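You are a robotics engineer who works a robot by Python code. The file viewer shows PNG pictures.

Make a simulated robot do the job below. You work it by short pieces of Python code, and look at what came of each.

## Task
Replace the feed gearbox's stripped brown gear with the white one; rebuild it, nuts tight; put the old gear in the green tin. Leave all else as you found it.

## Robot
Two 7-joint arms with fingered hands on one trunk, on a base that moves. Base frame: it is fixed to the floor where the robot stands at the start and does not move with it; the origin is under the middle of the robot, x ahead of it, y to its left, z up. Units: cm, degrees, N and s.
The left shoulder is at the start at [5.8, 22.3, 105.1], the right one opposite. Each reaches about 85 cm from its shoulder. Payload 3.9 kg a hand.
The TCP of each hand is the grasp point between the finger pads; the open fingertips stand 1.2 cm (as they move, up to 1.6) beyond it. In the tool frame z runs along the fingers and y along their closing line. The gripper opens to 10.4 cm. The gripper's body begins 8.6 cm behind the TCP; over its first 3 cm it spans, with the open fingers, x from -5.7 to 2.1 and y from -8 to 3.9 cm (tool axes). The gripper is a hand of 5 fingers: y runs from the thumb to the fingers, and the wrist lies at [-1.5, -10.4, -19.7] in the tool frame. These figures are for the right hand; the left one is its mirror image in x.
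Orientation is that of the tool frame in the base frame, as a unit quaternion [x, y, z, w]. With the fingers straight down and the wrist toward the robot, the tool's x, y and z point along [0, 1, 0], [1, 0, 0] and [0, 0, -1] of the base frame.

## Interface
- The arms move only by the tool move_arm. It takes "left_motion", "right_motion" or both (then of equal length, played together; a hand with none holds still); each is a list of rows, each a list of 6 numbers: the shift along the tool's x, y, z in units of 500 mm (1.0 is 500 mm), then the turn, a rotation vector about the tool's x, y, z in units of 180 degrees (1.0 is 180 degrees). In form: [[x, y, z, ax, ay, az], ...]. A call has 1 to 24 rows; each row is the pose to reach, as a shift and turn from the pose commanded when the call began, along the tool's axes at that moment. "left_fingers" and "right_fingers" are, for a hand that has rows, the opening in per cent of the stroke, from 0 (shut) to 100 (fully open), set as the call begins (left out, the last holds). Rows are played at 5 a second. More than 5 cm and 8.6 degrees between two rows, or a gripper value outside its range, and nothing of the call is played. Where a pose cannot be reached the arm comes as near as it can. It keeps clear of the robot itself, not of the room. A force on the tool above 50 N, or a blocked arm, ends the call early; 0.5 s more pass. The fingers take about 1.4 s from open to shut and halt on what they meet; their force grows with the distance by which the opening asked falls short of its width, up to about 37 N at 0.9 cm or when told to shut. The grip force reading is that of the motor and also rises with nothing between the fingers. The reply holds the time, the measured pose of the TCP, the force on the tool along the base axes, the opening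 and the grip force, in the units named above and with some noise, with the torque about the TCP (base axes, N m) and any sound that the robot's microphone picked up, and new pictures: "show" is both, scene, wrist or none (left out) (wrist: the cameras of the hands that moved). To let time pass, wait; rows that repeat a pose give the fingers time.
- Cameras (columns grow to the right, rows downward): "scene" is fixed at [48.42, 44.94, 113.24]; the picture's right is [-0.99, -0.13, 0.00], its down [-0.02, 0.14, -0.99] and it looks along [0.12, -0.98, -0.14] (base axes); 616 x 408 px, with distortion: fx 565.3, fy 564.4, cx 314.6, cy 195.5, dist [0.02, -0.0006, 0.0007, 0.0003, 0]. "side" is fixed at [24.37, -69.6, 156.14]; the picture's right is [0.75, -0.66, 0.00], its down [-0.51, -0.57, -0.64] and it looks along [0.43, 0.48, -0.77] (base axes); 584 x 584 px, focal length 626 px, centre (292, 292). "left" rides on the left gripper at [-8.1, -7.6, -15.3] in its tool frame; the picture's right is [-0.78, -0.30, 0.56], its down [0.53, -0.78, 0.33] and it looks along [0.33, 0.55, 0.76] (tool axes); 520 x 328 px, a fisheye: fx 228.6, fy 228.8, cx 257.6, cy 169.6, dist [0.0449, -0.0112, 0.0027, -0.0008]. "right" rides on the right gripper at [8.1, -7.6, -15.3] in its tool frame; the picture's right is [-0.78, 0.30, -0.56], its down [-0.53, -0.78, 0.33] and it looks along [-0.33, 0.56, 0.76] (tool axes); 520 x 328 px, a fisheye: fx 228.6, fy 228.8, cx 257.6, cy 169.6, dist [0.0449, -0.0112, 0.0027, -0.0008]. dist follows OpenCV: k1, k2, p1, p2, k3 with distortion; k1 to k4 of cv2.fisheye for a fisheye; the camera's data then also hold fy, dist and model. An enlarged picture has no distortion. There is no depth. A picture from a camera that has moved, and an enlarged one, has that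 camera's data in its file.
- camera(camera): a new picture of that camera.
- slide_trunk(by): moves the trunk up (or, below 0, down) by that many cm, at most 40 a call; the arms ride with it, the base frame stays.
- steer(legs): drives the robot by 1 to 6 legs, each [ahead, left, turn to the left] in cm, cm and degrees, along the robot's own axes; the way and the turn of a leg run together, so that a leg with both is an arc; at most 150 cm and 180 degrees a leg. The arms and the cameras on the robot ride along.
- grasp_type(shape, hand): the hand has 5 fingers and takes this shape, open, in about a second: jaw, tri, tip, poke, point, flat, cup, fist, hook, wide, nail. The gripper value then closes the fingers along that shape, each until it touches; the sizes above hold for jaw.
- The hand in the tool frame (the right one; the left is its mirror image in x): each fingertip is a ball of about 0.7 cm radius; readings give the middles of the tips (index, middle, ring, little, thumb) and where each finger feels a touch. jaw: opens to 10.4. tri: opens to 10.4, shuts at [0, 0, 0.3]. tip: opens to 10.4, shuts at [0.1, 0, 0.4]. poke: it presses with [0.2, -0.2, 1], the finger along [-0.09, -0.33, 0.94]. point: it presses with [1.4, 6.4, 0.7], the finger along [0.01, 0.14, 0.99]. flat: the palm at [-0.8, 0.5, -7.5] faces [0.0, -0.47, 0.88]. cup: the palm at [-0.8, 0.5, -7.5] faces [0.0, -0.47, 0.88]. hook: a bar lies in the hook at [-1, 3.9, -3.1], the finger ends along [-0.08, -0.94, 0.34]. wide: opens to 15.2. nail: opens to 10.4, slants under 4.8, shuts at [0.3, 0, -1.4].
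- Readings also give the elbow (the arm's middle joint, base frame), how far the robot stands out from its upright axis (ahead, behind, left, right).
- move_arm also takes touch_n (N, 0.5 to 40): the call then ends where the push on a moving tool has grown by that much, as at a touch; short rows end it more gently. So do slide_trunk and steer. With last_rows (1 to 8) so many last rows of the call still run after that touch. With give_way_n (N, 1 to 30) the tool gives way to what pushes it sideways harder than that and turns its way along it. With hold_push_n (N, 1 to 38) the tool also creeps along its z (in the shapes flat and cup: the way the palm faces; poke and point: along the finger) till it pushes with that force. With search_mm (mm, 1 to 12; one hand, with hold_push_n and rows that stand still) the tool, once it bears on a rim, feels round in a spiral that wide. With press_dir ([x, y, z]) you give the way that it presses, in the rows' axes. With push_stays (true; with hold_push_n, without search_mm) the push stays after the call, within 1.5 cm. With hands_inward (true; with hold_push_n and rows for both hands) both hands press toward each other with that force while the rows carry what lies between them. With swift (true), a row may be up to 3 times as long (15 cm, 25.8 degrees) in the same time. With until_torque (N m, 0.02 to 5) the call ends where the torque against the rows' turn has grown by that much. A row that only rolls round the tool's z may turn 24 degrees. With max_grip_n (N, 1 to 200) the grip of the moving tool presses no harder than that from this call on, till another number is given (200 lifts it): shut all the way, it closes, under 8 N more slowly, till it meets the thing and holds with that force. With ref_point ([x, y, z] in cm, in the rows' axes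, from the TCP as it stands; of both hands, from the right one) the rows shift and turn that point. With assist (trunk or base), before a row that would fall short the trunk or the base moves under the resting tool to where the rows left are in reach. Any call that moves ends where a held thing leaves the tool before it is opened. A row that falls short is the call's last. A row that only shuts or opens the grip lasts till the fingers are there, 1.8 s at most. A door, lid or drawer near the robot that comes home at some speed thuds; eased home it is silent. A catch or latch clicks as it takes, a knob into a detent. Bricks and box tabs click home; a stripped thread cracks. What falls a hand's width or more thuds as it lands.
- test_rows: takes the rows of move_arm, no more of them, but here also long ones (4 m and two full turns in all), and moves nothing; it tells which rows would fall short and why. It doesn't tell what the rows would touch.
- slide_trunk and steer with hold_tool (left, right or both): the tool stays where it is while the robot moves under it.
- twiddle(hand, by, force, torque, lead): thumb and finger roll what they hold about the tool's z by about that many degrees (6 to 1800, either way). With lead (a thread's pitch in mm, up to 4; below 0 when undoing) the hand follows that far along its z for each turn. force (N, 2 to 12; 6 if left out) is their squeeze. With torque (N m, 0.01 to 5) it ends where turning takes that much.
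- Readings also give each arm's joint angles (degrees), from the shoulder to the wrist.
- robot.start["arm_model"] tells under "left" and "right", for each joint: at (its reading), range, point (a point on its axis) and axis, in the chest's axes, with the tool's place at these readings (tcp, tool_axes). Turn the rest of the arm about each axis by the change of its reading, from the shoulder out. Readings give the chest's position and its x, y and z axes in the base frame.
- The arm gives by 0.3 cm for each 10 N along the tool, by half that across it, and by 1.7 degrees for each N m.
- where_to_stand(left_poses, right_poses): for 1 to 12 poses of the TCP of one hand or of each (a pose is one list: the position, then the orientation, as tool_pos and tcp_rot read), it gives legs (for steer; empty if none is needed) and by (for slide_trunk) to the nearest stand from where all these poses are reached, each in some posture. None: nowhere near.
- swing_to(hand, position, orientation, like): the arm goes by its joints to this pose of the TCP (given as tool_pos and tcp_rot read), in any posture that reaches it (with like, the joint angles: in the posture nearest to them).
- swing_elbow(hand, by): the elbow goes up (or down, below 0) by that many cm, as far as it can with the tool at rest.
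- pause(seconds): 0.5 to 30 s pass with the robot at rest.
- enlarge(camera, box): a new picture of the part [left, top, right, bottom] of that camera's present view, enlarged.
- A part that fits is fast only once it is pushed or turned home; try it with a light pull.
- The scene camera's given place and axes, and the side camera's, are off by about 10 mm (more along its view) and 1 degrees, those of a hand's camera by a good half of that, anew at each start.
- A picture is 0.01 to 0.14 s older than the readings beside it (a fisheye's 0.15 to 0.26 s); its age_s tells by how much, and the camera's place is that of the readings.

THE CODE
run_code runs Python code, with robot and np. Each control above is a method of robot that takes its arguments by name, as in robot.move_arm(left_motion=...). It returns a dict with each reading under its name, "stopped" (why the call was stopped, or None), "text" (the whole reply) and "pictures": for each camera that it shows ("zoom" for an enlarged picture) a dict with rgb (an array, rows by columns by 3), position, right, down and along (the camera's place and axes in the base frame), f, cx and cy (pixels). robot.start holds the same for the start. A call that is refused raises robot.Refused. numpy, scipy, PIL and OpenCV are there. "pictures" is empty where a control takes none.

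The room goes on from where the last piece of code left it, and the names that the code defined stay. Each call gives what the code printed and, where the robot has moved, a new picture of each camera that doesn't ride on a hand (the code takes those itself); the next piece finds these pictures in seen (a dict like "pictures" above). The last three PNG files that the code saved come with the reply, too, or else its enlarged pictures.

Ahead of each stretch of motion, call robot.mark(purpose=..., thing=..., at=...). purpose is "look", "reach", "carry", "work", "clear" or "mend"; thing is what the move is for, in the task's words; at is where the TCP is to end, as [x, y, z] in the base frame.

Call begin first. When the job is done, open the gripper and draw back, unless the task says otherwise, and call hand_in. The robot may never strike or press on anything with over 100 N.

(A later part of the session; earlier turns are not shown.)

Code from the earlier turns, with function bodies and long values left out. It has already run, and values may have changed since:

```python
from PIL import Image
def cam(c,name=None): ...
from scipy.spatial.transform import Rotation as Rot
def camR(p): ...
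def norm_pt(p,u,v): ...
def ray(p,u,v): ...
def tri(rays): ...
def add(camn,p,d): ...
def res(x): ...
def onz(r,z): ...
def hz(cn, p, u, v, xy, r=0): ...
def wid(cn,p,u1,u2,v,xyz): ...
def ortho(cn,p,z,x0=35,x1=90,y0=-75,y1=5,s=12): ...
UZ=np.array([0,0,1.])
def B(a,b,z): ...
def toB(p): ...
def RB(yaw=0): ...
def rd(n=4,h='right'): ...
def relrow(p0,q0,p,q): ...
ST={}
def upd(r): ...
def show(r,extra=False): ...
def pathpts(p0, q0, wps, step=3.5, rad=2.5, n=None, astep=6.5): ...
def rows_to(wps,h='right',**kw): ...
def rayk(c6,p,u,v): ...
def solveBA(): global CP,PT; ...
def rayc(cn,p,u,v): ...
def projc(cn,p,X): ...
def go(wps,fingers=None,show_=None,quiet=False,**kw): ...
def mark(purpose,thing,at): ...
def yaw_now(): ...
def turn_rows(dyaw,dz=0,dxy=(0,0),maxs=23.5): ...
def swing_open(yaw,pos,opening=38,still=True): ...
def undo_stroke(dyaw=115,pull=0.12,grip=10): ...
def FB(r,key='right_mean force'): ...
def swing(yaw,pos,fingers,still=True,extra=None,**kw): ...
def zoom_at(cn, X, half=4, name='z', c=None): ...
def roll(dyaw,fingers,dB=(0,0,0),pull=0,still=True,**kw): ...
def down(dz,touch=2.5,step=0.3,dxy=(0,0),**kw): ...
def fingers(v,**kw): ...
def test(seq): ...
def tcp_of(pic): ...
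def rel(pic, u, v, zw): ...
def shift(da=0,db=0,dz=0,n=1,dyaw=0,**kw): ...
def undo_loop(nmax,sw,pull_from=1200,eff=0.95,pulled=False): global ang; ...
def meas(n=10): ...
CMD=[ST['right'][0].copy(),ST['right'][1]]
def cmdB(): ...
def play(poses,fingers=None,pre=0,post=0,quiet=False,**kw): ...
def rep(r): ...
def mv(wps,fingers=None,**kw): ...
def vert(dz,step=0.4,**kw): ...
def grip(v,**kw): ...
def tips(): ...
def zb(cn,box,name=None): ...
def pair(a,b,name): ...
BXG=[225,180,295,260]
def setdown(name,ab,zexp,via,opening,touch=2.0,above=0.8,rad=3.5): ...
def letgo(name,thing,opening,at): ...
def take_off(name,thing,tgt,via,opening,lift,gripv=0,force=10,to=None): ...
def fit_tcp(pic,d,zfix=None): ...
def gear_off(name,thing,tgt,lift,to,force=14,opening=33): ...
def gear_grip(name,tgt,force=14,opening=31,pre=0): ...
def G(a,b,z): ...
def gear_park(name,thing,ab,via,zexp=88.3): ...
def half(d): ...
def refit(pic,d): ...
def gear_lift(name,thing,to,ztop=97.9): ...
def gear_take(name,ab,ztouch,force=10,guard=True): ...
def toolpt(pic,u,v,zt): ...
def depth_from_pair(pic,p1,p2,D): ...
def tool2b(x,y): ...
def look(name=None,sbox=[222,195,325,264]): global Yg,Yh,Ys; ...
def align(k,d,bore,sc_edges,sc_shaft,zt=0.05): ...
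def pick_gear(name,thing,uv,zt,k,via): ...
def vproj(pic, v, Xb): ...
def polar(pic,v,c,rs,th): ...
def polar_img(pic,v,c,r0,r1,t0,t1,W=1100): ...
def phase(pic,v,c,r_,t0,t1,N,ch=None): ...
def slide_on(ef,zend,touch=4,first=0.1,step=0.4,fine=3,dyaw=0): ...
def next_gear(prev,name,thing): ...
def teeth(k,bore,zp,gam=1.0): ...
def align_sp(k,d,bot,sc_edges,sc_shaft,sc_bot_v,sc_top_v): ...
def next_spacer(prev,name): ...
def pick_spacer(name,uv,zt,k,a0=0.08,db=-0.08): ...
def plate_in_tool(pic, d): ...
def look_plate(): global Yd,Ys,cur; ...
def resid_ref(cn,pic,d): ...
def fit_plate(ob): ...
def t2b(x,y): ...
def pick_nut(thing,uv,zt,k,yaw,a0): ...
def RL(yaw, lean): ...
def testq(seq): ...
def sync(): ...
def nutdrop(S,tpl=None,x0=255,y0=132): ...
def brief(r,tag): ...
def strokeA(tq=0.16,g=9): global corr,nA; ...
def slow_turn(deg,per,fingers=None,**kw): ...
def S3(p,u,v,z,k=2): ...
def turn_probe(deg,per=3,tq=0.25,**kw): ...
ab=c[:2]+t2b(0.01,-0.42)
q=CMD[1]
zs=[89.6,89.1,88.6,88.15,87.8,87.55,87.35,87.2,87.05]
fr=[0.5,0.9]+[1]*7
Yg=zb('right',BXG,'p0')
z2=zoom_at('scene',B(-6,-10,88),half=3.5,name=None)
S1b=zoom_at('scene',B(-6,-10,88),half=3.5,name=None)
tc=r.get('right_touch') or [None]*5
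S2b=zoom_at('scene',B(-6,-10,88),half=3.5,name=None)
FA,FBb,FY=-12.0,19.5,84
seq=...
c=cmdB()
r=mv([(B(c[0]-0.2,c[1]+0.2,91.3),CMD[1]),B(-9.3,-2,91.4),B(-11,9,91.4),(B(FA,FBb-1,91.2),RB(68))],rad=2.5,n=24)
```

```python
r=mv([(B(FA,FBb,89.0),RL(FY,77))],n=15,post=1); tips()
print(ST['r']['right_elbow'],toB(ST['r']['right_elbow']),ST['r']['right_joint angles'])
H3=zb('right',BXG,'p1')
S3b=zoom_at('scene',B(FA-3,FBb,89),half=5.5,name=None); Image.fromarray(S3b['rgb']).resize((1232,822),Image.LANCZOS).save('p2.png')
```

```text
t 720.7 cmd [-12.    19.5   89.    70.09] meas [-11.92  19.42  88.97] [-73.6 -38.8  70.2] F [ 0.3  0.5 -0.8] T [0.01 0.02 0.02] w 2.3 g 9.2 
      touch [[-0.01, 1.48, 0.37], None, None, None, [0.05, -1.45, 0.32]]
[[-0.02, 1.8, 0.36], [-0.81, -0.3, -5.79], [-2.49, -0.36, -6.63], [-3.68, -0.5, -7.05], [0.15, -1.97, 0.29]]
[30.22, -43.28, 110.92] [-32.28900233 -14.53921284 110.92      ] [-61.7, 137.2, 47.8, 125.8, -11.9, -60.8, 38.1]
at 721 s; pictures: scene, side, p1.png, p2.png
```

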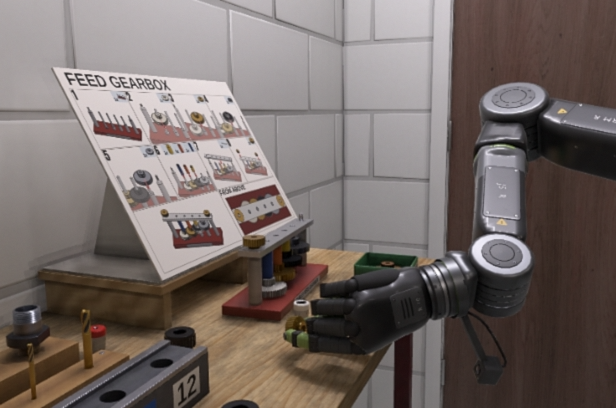

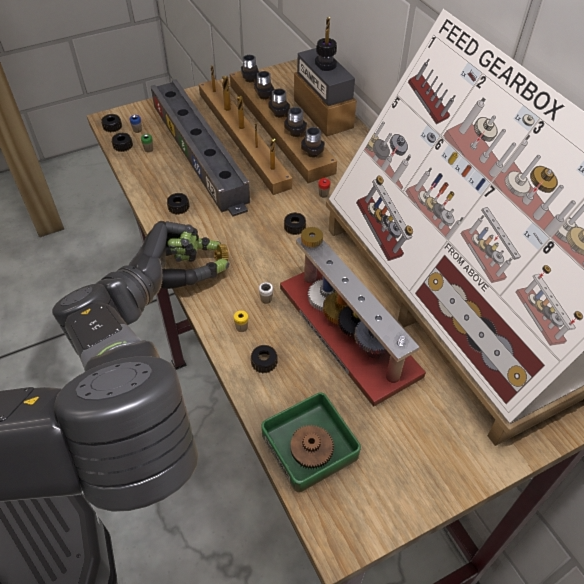

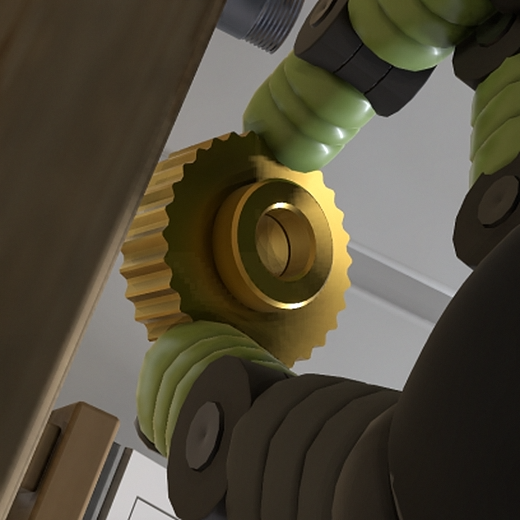

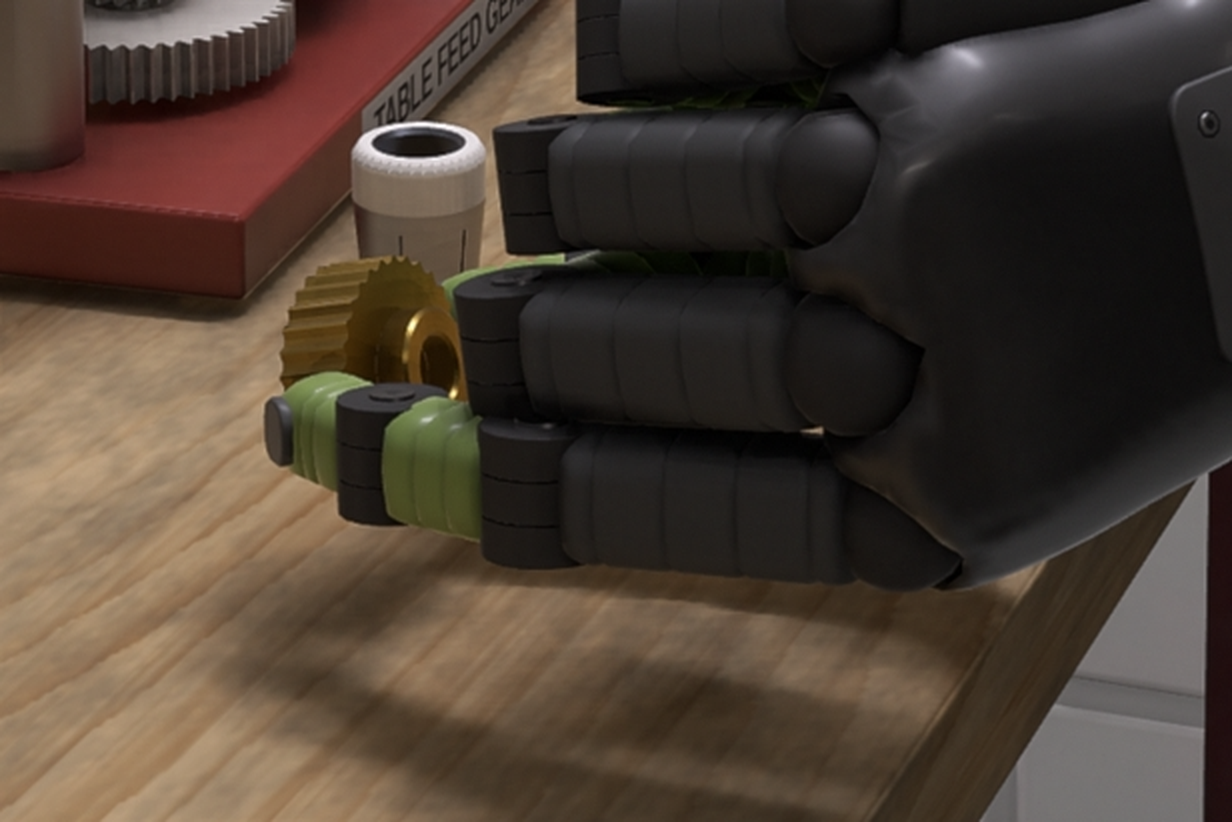

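```python
zs=[88.75,88.45,88.2,88.0,87.85,87.7,87.55,87.4]; ls=[78.5,80,81,81,81,81,81,81]
r=play([(B(FA,FBb,z),RL(FY,l)) for z,l in zip(zs,ls)],touch_n=1.8); tips()
if r['stopped']: CMD[:]=[B(FA,FBb,ST['right'][0][2]),RL(FY,81)]
z1=zoom_at('side',B(FA,FBb,87.7),half=4,name=None); Image.fromarray(z1['rgb']).resize((1168,1168),Image.LANCZOS).save('p1.png')
S3b=zoom_at('scene',B(FA-1,FBb,87.7),half=3.5,name=None); Image.fromarray(S3b['rgb']).resize((1232,822),Image.LANCZOS).save('p2.png')
```

```text
t 723.3 cmd [-11.95  19.37  87.5   68.73] meas [-11.95  19.37  87.5 ] [-77.  -40.9  68.7] F [-0.8  0.1  1.6] T [ 0.04 -0.    0.02] w 2.3 g 8.7 STOP stopped in row 8 (right hand): the force on the tool changed by as much as was asked; the commanded pose now lies on the row's line, as far along as t
      touch [[0.05, 1.41, 0.44], None, None, None, [-0.03, -1.53, 0.31]]
[[-0.02, 1.8, 0.36], [-0.81, -0.3, -5.79], [-2.49, -0.36, -6.63], [-3.68, -0.5, -7.05], [0.01, -2.04, 0.25]]
at 723 s; pictures: scene, side, p1.png, p2.png
```

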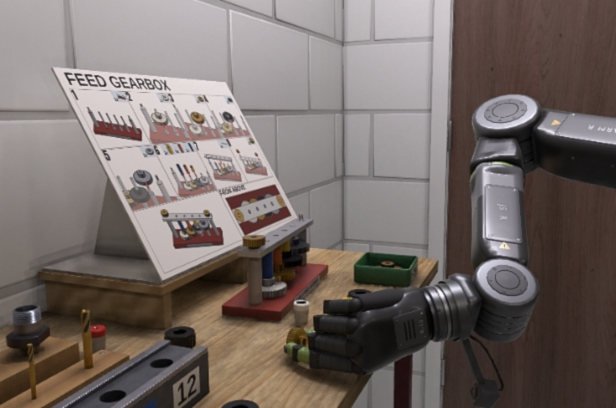

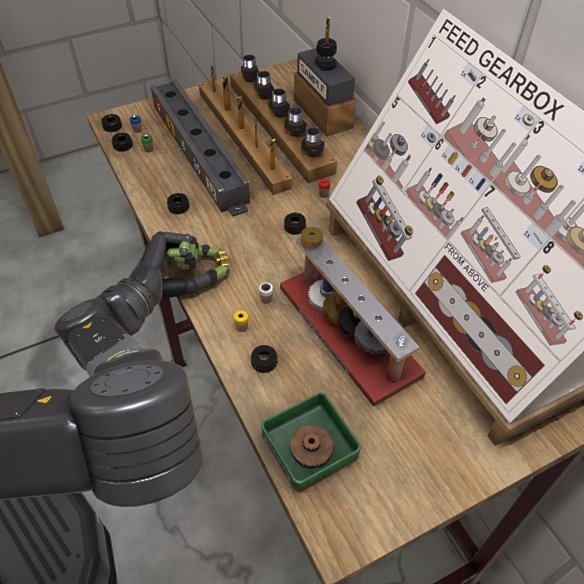

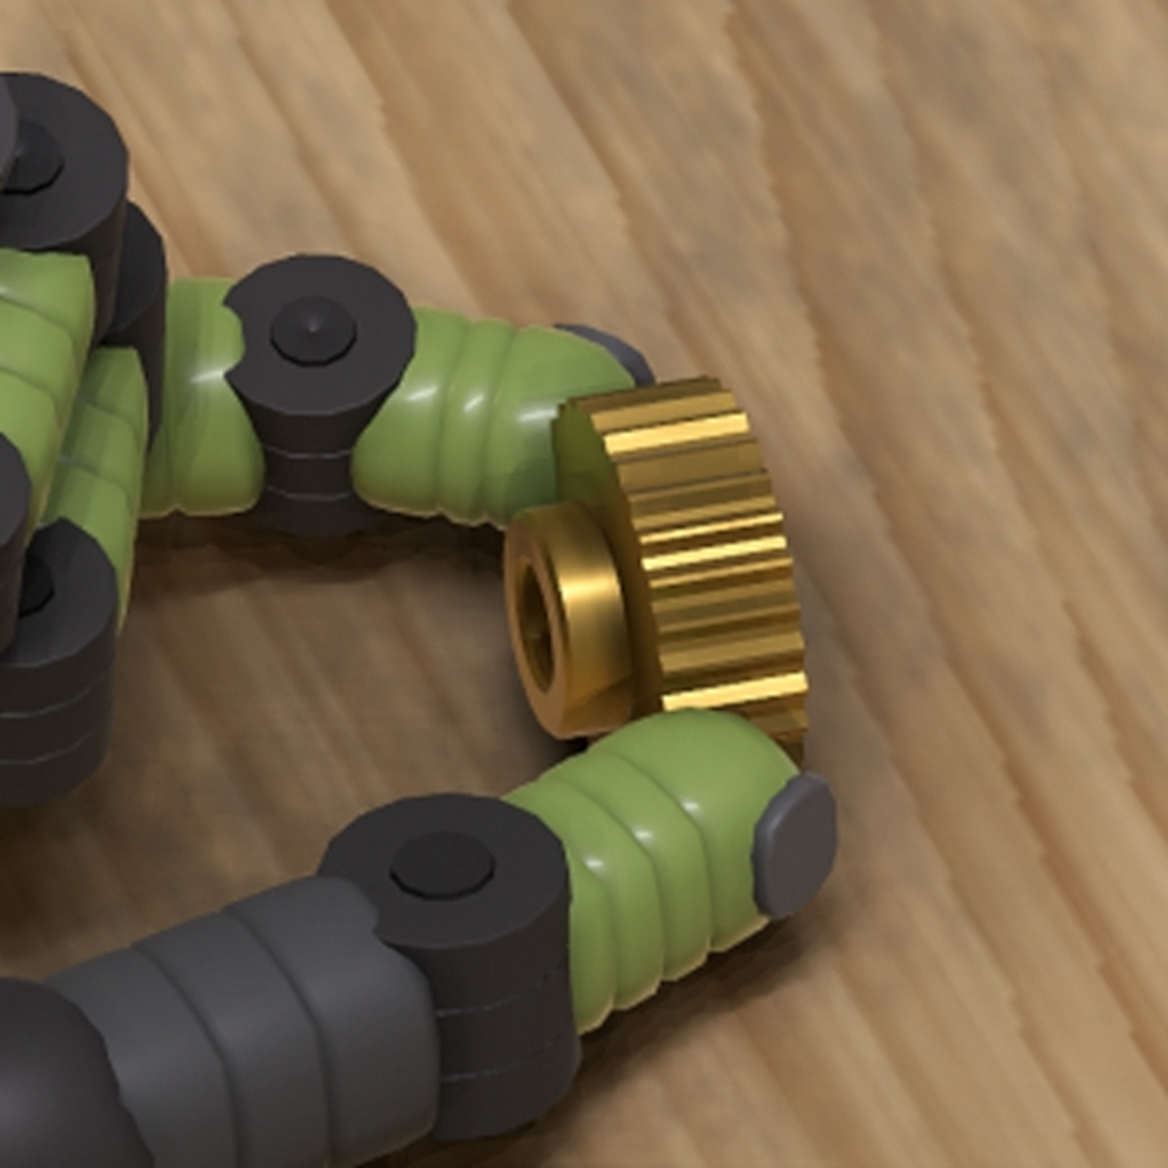

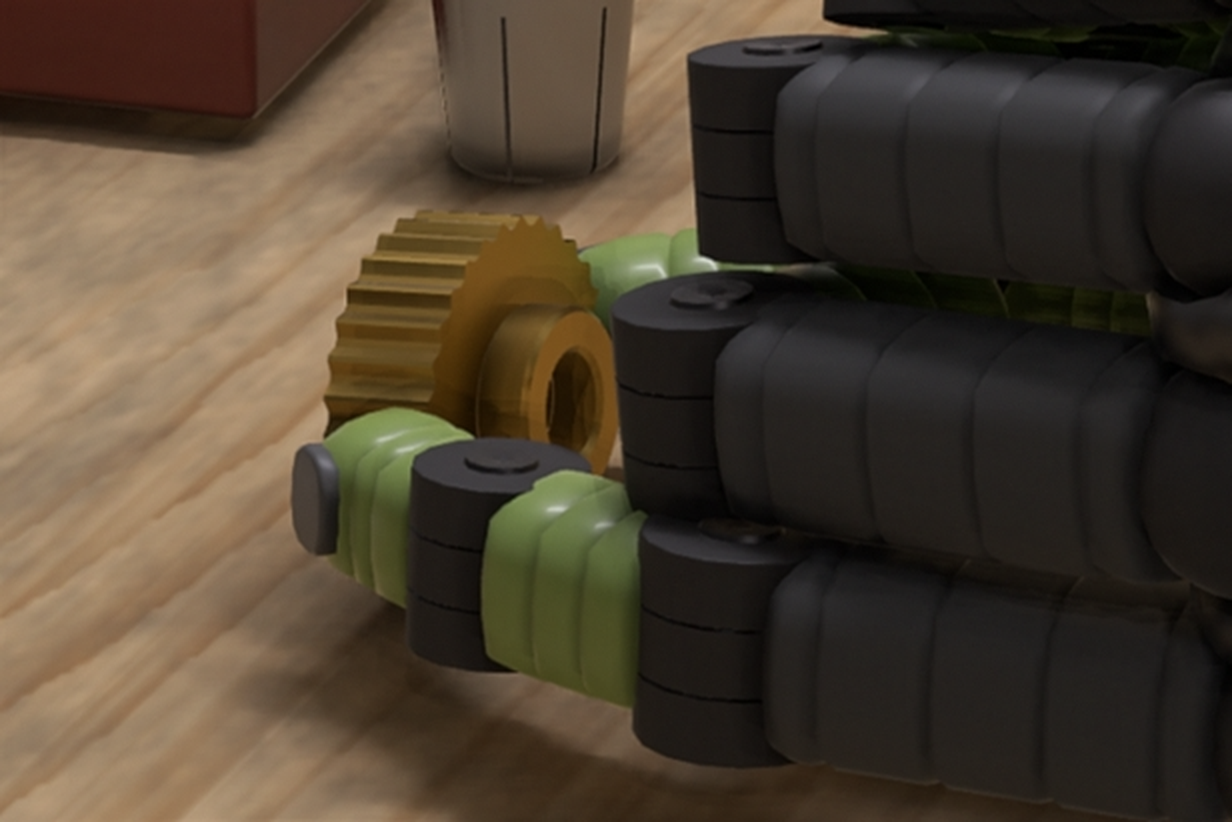

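```python
r=grip(35); tips()
z1=zoom_at('side',B(FA,FBb,87.7),half=4,name=None); Image.fromarray(z1['rgb']).resize((1168,1168),Image.LANCZOS).save('p1.png')
S3b=zoom_at('scene',B(FA-1,FBb,87.7),half=3.5,name=None); Image.fromarray(S3b['rgb']).resize((1232,822),Image.LANCZOS).save('p2.png')
```

```text
t 724.8 cmd [-12.    19.5   87.5   68.57] meas [-11.8   19.48  87.44] [-77.  -40.9  68.7] F [-0.4 -0.2  0.3] T [-0.01 -0.03  0.  ] w 3.53 g 0.0 
[[-0.01, 2.49, 0.41], [-0.83, -0.3, -4.75], [-2.51, -0.68, -5.58], [-3.58, -0.79, -6.27], [0.02, -2.57, 0.26]]
at 725 s; pictures: scene, side, p1.png, p2.png
```

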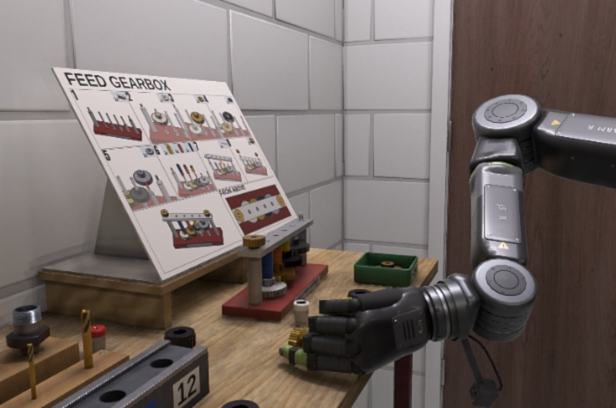

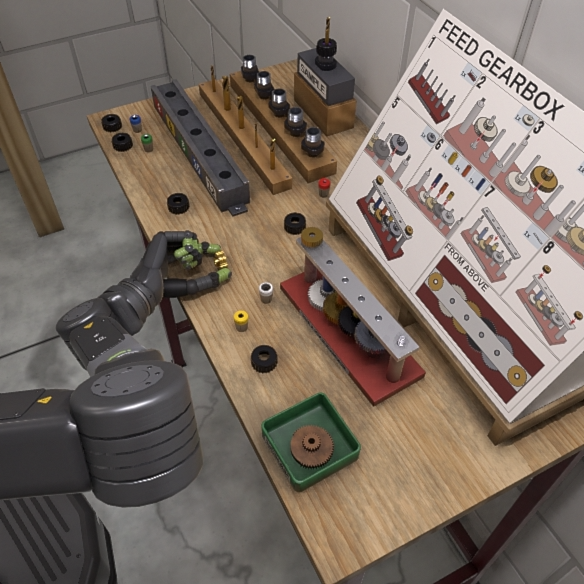

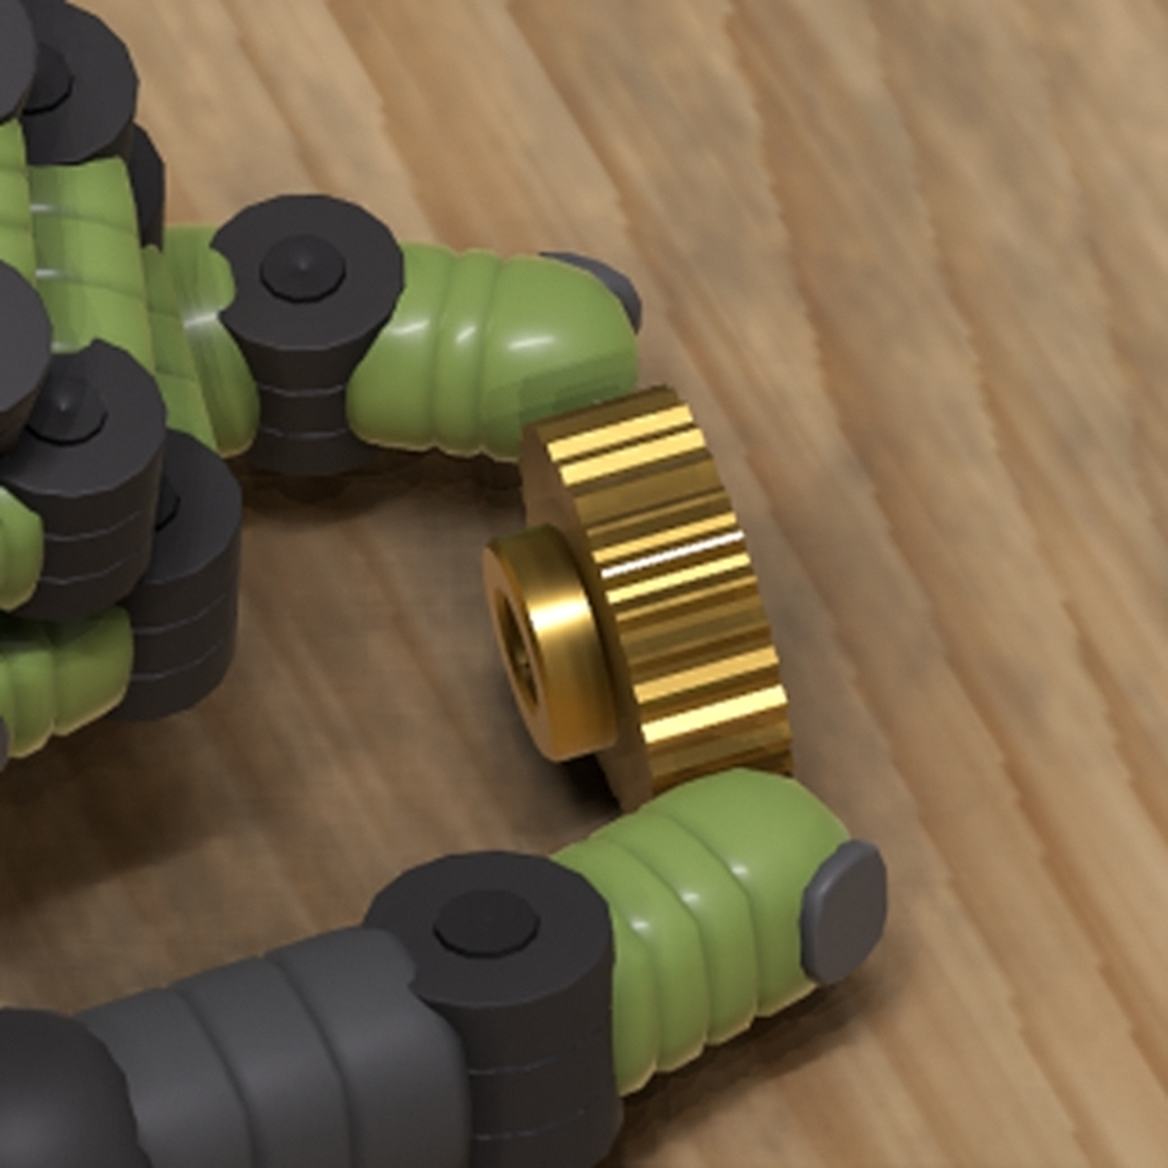

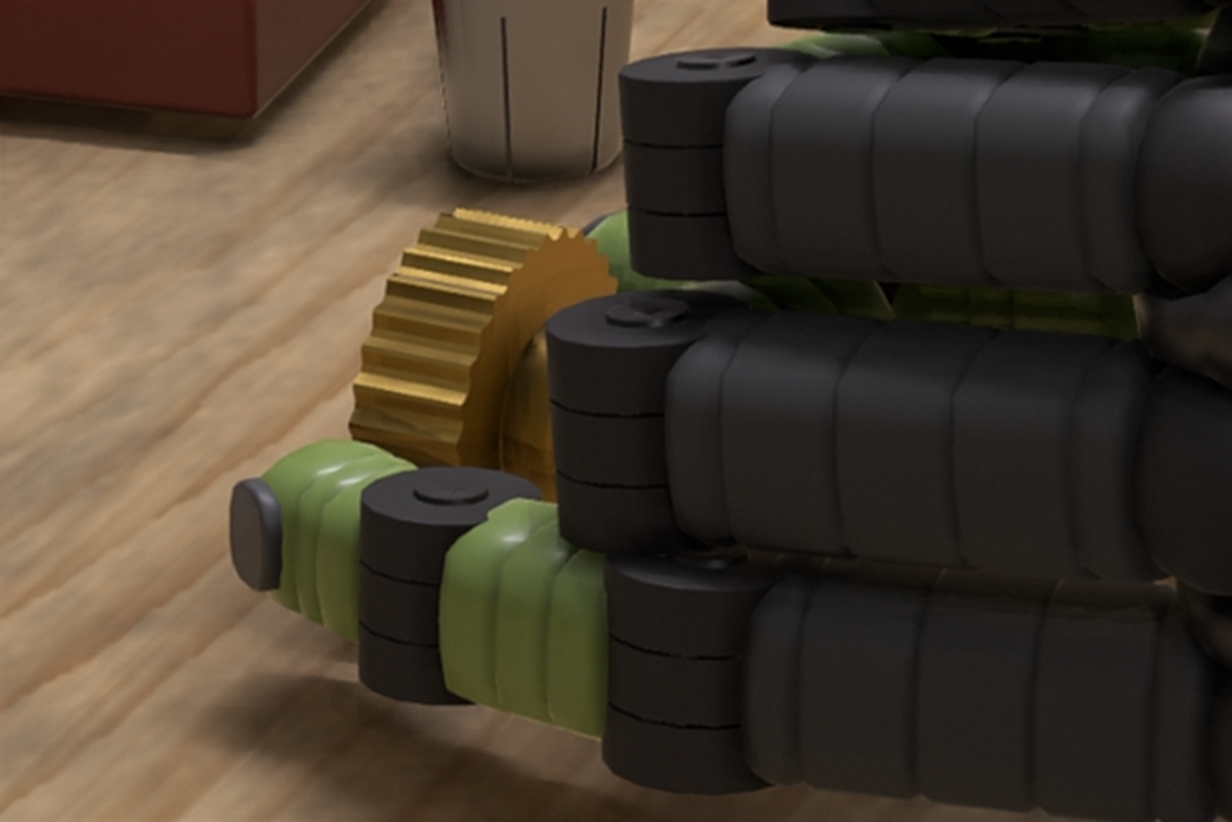

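```python
hub=toB(onz(rayc('side',z1,520/2,650/2),87.65)); print('hub face',hub.round(2))
PP=B(-11.62,19.46,87.65)
def lean_path(P0,P1,l0,l1,n,arc=0,yaw=None):
    yaw=FY if yaw is None else yaw
    t=np.arange(1,n+1)/n; e=0.45*t+0.55*(t*t*(3-2*t)); out=[]
    for k in e:
        q=RL(yaw,l0+(l1-l0)*k); P=P0+(P1-P0)*k+UZ*arc*np.sin(np.pi*k)**0.8 if k<1 else P1
        out.append((P-q.apply([0,0,0.35]),q))
    return out
P0=CMD[0]+CMD[1].apply([0,0,0.35])
r=play(lean_path(P0,np.r_[P0[:2],87.75],81,-13,17,arc=0.3),fingers=42,post=1); tips()
Yg=zb('right',BXG,'p0')
S3b=zoom_at('scene',B(FA,FBb,88),half=3.5,name=None); Image.fromarray(S3b['rgb']).resize((1232,822),Image.LANCZOS).save('p2.png')
```

```text
hub face [-12.68  19.26  87.65]
t 729.0 cmd [-11.58  19.46  88.09  83.61] meas [-11.65  19.32  88.01] [12.7  6.7 83.9] F [-0.3  0.3 -0.7] T [-0.01 -0.01 -0.04] w 4.26 g 0.0 
[[0.07, 2.83, 0.41], [-0.75, -0.33, -4.65], [-2.54, -0.76, -5.55], [-3.52, -0.82, -6.17], [0.08, -3.08, 0.29]]
at 729 s; pictures: scene, side, p0.png, p2.png
```

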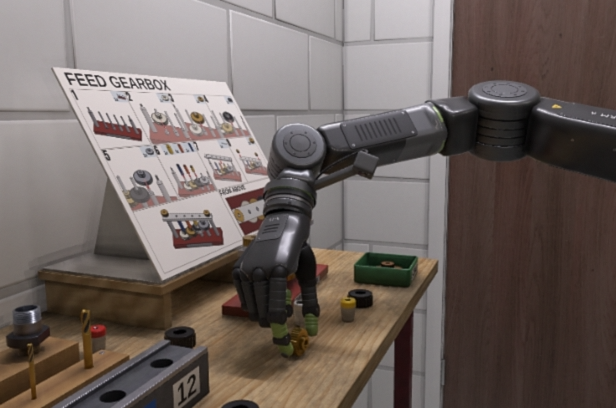

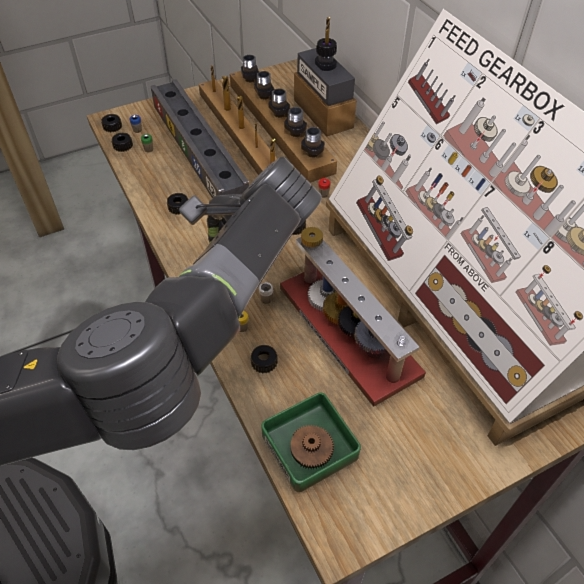

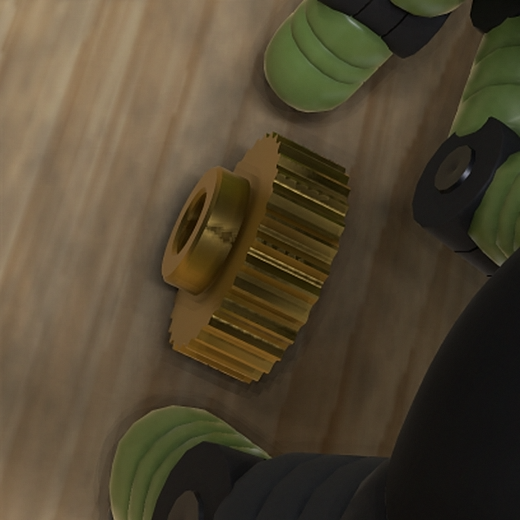

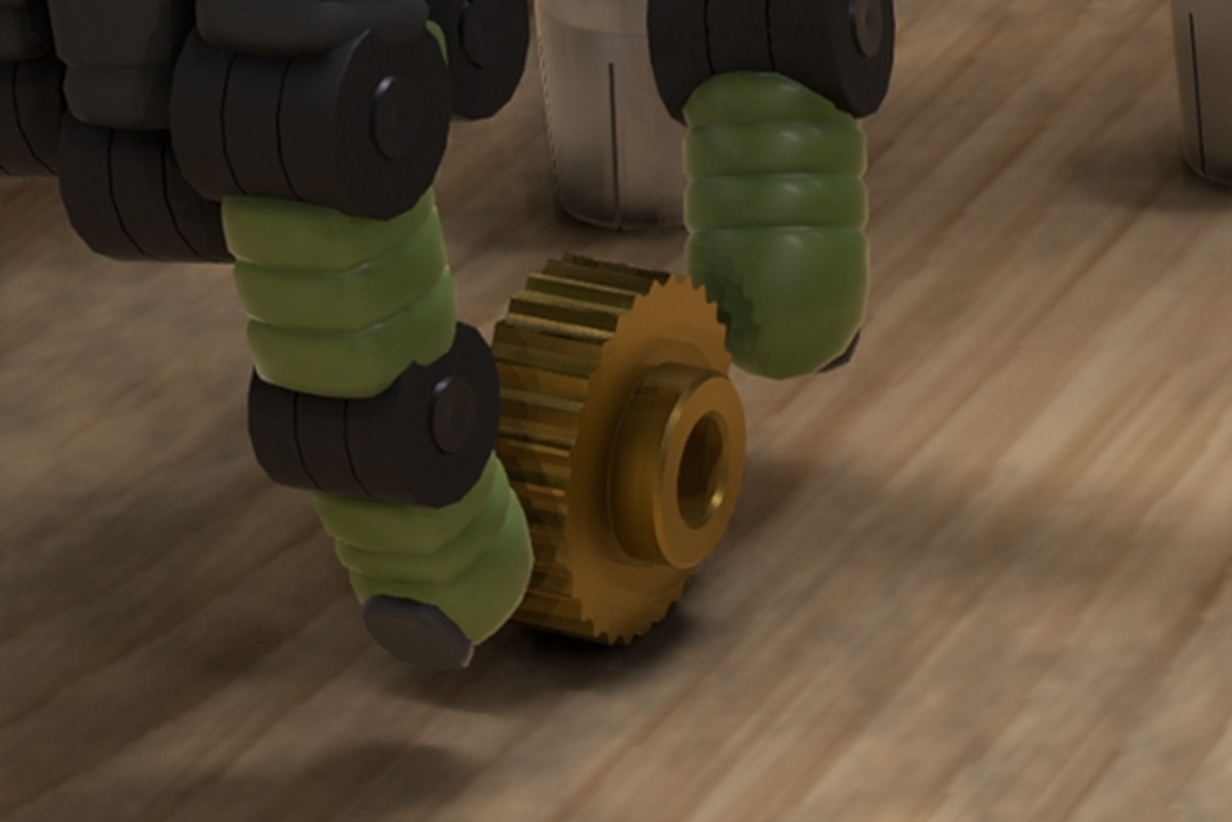

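```python
p,q=tcp_of(Yg)
def T2(uh,us):
    x,e=tri([rayc('right',Yg,*uh),rayc('scene',S3b,us[0]/2,us[1]/2)]); return q.inv().apply(x-p).round(2),toB(x).round(2),np.round(e,2)
print('nut',T2((262,257),(592,455)))
print('hub face',T2((191,224),(701,470)))
print('index',T2((311,64),(440,560)))
print('thumb',T2((176,470),(778,292)))
print(toB(p))
```

```text
nut (array([-0.18, -0.05,  0.61]), array([-11.41,  19.2 ,  87.52]), array([0.2, 0.2]))
hub face (array([ 0.82, -0.08,  0.81]), array([-12.43,  19.27,  87.56]), array([0.18, 0.18]))
index (array([0.11, 2.76, 0.45]), array([-11.38,  22.02,  87.75]), array([0.15, 0.15]))
thumb (array([ 0.12, -3.  ,  0.3 ]), array([-11.93,  16.29,  87.89]), array([0.17, 0.17]))
[-11.44180229  19.25205108  88.15559215]
at 729 s; pictures: none, as the robot has not moved
```

```python
p1=CMD[0]+CMD[1].apply([-0.27,0.05,0.22])
r=play([((CMD[0]+p1)/2,CMD[1]),(p1,CMD[1])],quiet=True)
r=play([],fingers=0,pre=3,max_grip_n=9); tips()
Yg=zb('right',BXG,'p0')
S3b=zoom_at('scene',B(FA,FBb,88),half=3.5,name=None); Image.fromarray(S3b['rgb']).resize((1232,822),Image.LANCZOS).save('p2.png')
```

```text
t 731.5 cmd [-11.36  19.48  87.82  83.61] meas [-11.24  19.5   87.75] [12.6  6.8 83.9] F [ 0.3 -0.1 -0.1] T [-0.01 -0.03  0.02] w 2.52 g 8.1 
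      touch [[0.02, 1.2, 0.31], None, None, None, [-0.05, -1.65, 0.23]]
[[0.02, 1.56, 0.29], [-0.78, -0.33, -5.51], [-2.52, -0.74, -6.27], [-3.6, -0.78, -6.81], [0.0, -2.2, 0.25]]
at 731 s; pictures: scene, side, p0.png, p2.png
```

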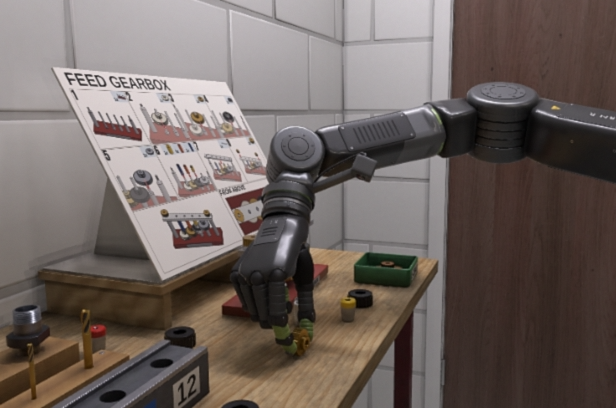

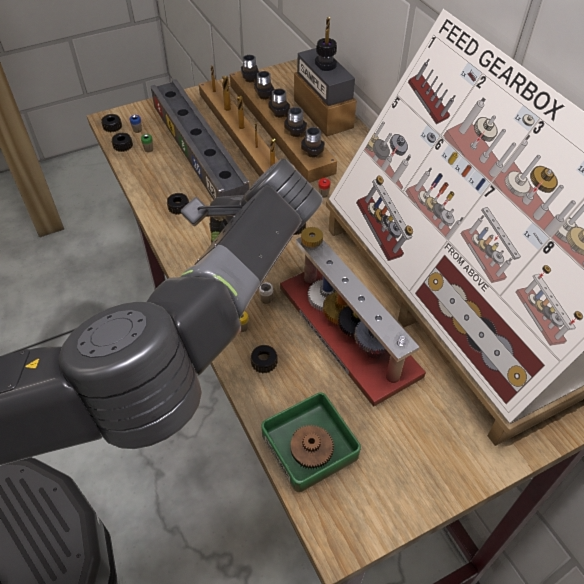

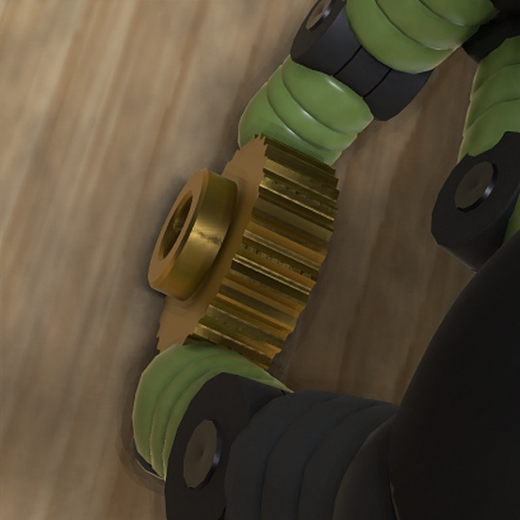

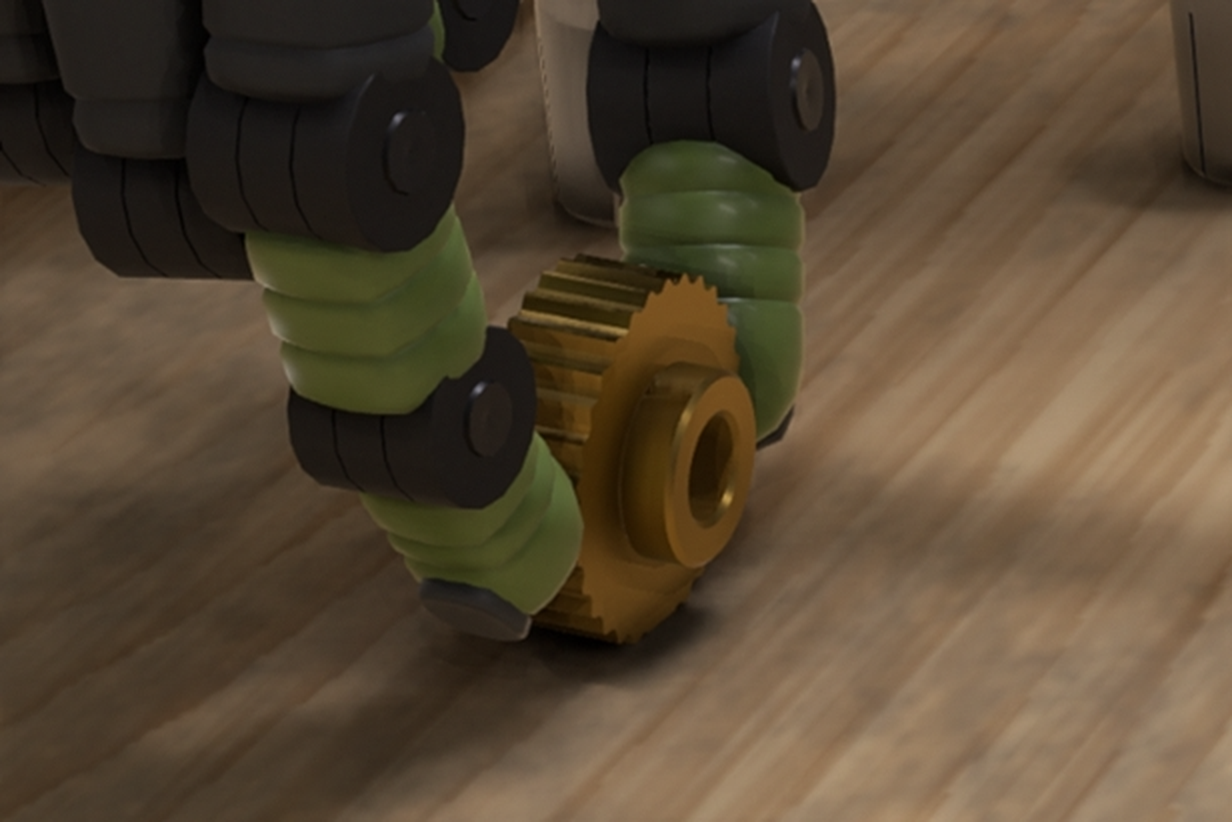

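```python
P0=CMD[0]+CMD[1].apply([0,0,0.35])
up=[(CMD[0]+UZ*0.35,CMD[1])]
r=play(up+lean_path(P0+UZ*0.4,np.r_[P0[:2],87.8],-13,72,16,arc=0.45)); tips()
tc=r.get('right_touch') or [None]*5
if not r['stopped'] and tc[0] is not None and tc[4] is not None:
    p0,q0=CMD
    r=play([(p0-UZ*d,q0) for d in (0.2,0.4,0.55,0.7,0.85,1.0)],touch_n=1.8); tips()
    if r['stopped']: CMD[:]=[np.r_[p0[:2],ST['right'][0][2]],q0]
z1=zoom_at('side',B(FA,FBb,87.7),half=4,name=None); Image.fromarray(z1['rgb']).resize((1168,1168),Image.LANCZOS).save('p1.png')
S3b=zoom_at('scene',B(FA-1,FBb,87.7),half=3.5,name=None); Image.fromarray(S3b['rgb']).resize((1232,822),Image.LANCZOS).save('p2.png')
```

```text
t 735.5 cmd [-11.77  19.53  87.91  71.87] meas [-11.67  19.4   87.76] [-69.  -36.4  72. ] F [0.4 0.3 0.4] T [0.02 0.05 0.01] w 2.35 g 9.2 
      touch [[0.0, 1.17, 0.38], None, None, None, [0.07, -1.55, 0.3]]
[[-0.02, 1.55, 0.38], [-0.84, -0.17, -5.87], [-2.44, -0.41, -6.68], [-3.69, -0.6, -6.99], [0.11, -2.24, 0.3]]
t 737.0 cmd [-11.77  19.53  87.4   71.87] meas [-11.8   19.43  87.4 ] [-68.9 -36.5  71.9] F [ 0.  -0.2  1.8] T [ 0.03 -0.01 -0.02] w 2.35 g 8.9 STOP stopped in row 5 (right hand): the force on the tool changed by as much as was asked; the commanded pose now lies on the row's line, as far along as t
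      touch [[0.03, 1.19, 0.45], None, None, None, [-0.09, -1.62, 0.36]]
[[0.02, 1.8, 0.4], [-0.84, -0.17, -5.87], [-2.44, -0.41, -6.68], [-3.69, -0.6, -6.99], [-0.14, -2.1, 0.27]]
at 737 s; pictures: scene, side, p1.png, p2.png
```

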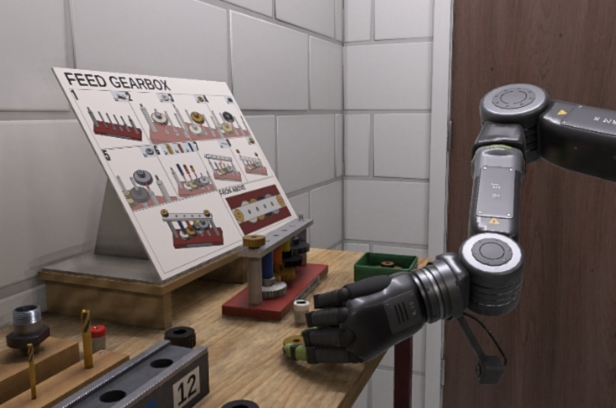

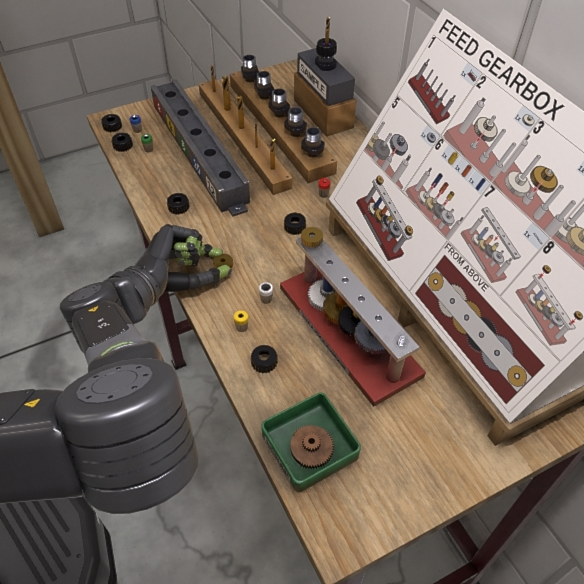

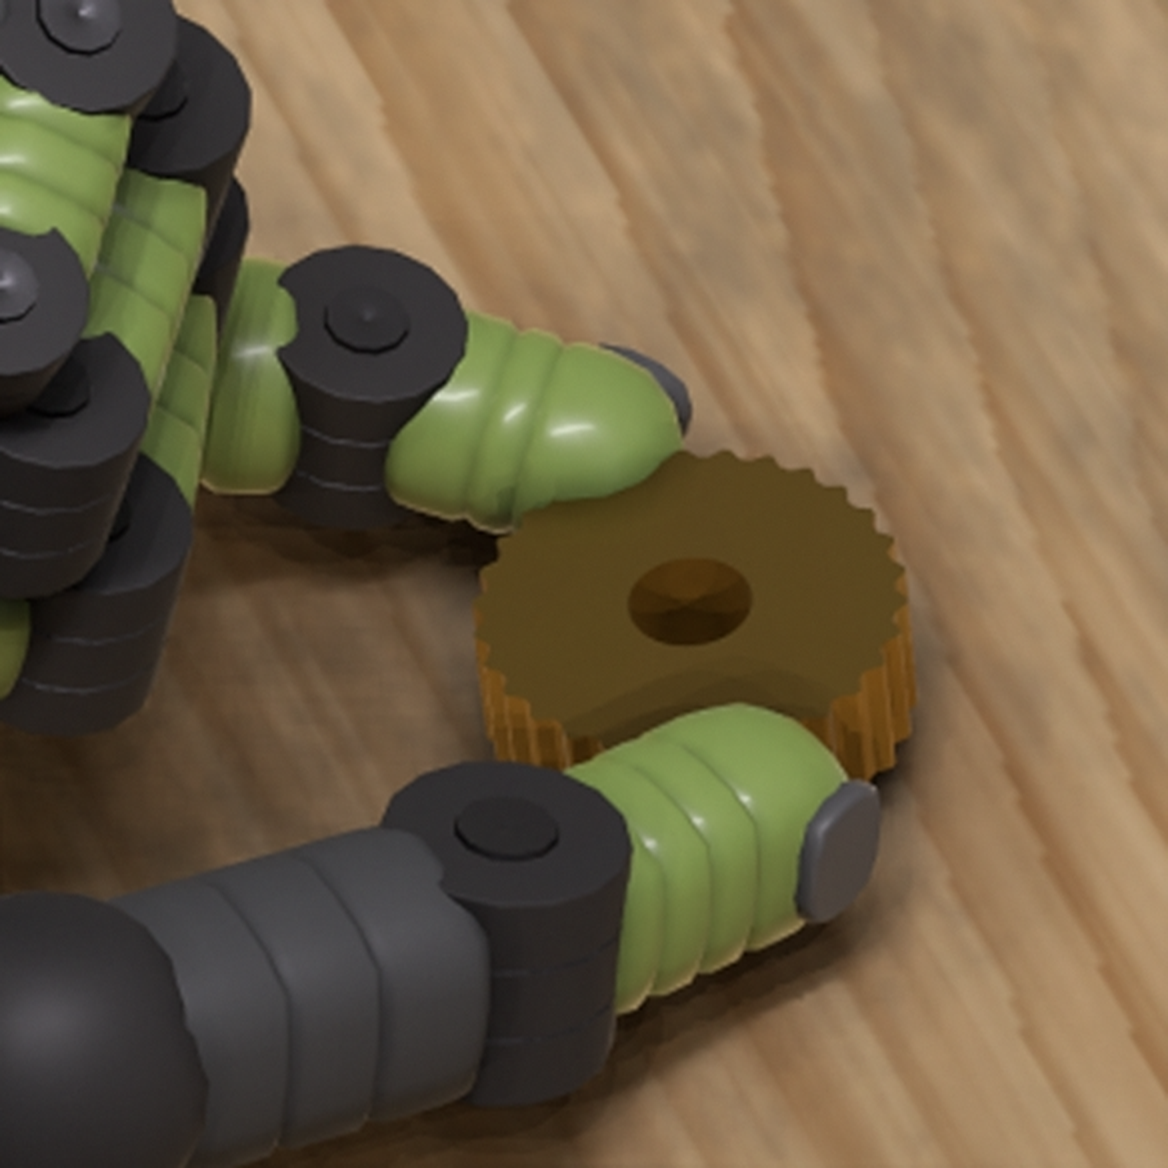

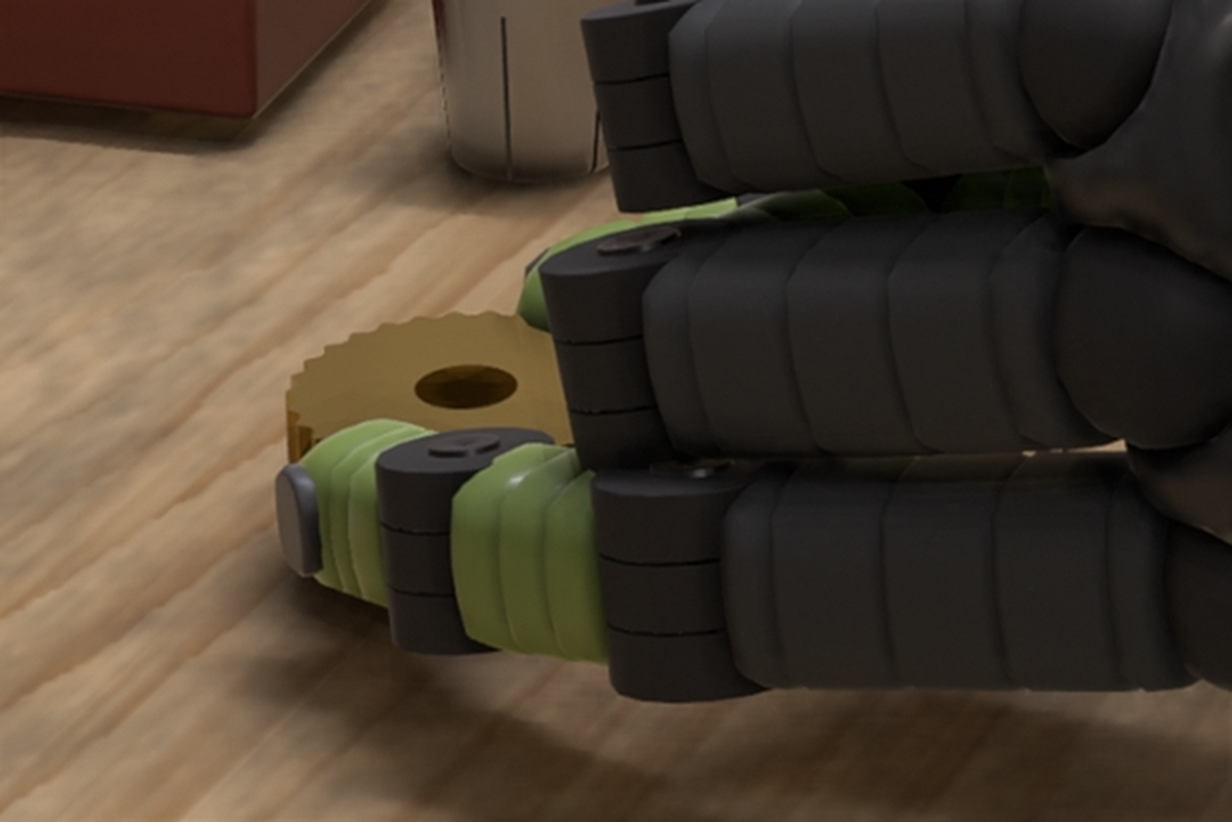

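```python
x,e=tri([rayc('side',z1,690/2,601/2),rayc('scene',S3b,466/2,387/2)]); NV=toB(x); print(NV,e)
r=grip(42,quiet=True)
P0=CMD[0]+CMD[1].apply([0,0,0.35]); q0=CMD[1]; q1=RB(55)
tgt=NV[:2]+np.array([0.17,0.03])+0.14*np.array([np.cos(np.radians(55)),np.sin(np.radians(55))])
P1=B(*tgt,87.65); rv=(q0.inv()*q1).as_rotvec(); n=14
t=np.arange(1,n+1)/n; e=0.45*t+0.55*(t*t*(3-2*t)); ps=[]
for k in e:
    q=q0*Rot.from_rotvec(rv*k); P=P0+(P1-P0)*k+UZ*0.5*np.sin(np.pi*k)
    ps.append((P-q.apply([0,0,0.35]),q))
r=play(ps,post=1); tips()
Yg=zb('right',BXG,'p0')
S3b=zoom_at('scene',B(FA,FBb,88),half=3.5,name=None); Image.fromarray(S3b['rgb']).resize((1232,822),Image.LANCZOS).save('p2.png')
```

```text
[-11.44471929  19.18011475  87.61846531] [np.float64(0.0008285592166749747), np.float64(0.0008285592166648762)]
t 742.1 cmd [-11.19  19.32  88.    55.  ] meas [-11.04  19.28  88.13] [ 0.   0.2 55.2] F [ 0.8 -0.7  0.8] T [-0.03 -0.02  0.03] w 4.37 g 0.0 
[[-0.05, 2.92, 0.38], [-0.83, -0.39, -4.65], [-2.5, -0.7, -5.61], [-3.67, -0.9, -6.17], [-0.01, -2.95, 0.22]]
at 742 s; pictures: scene, side, p0.png, p2.png
```

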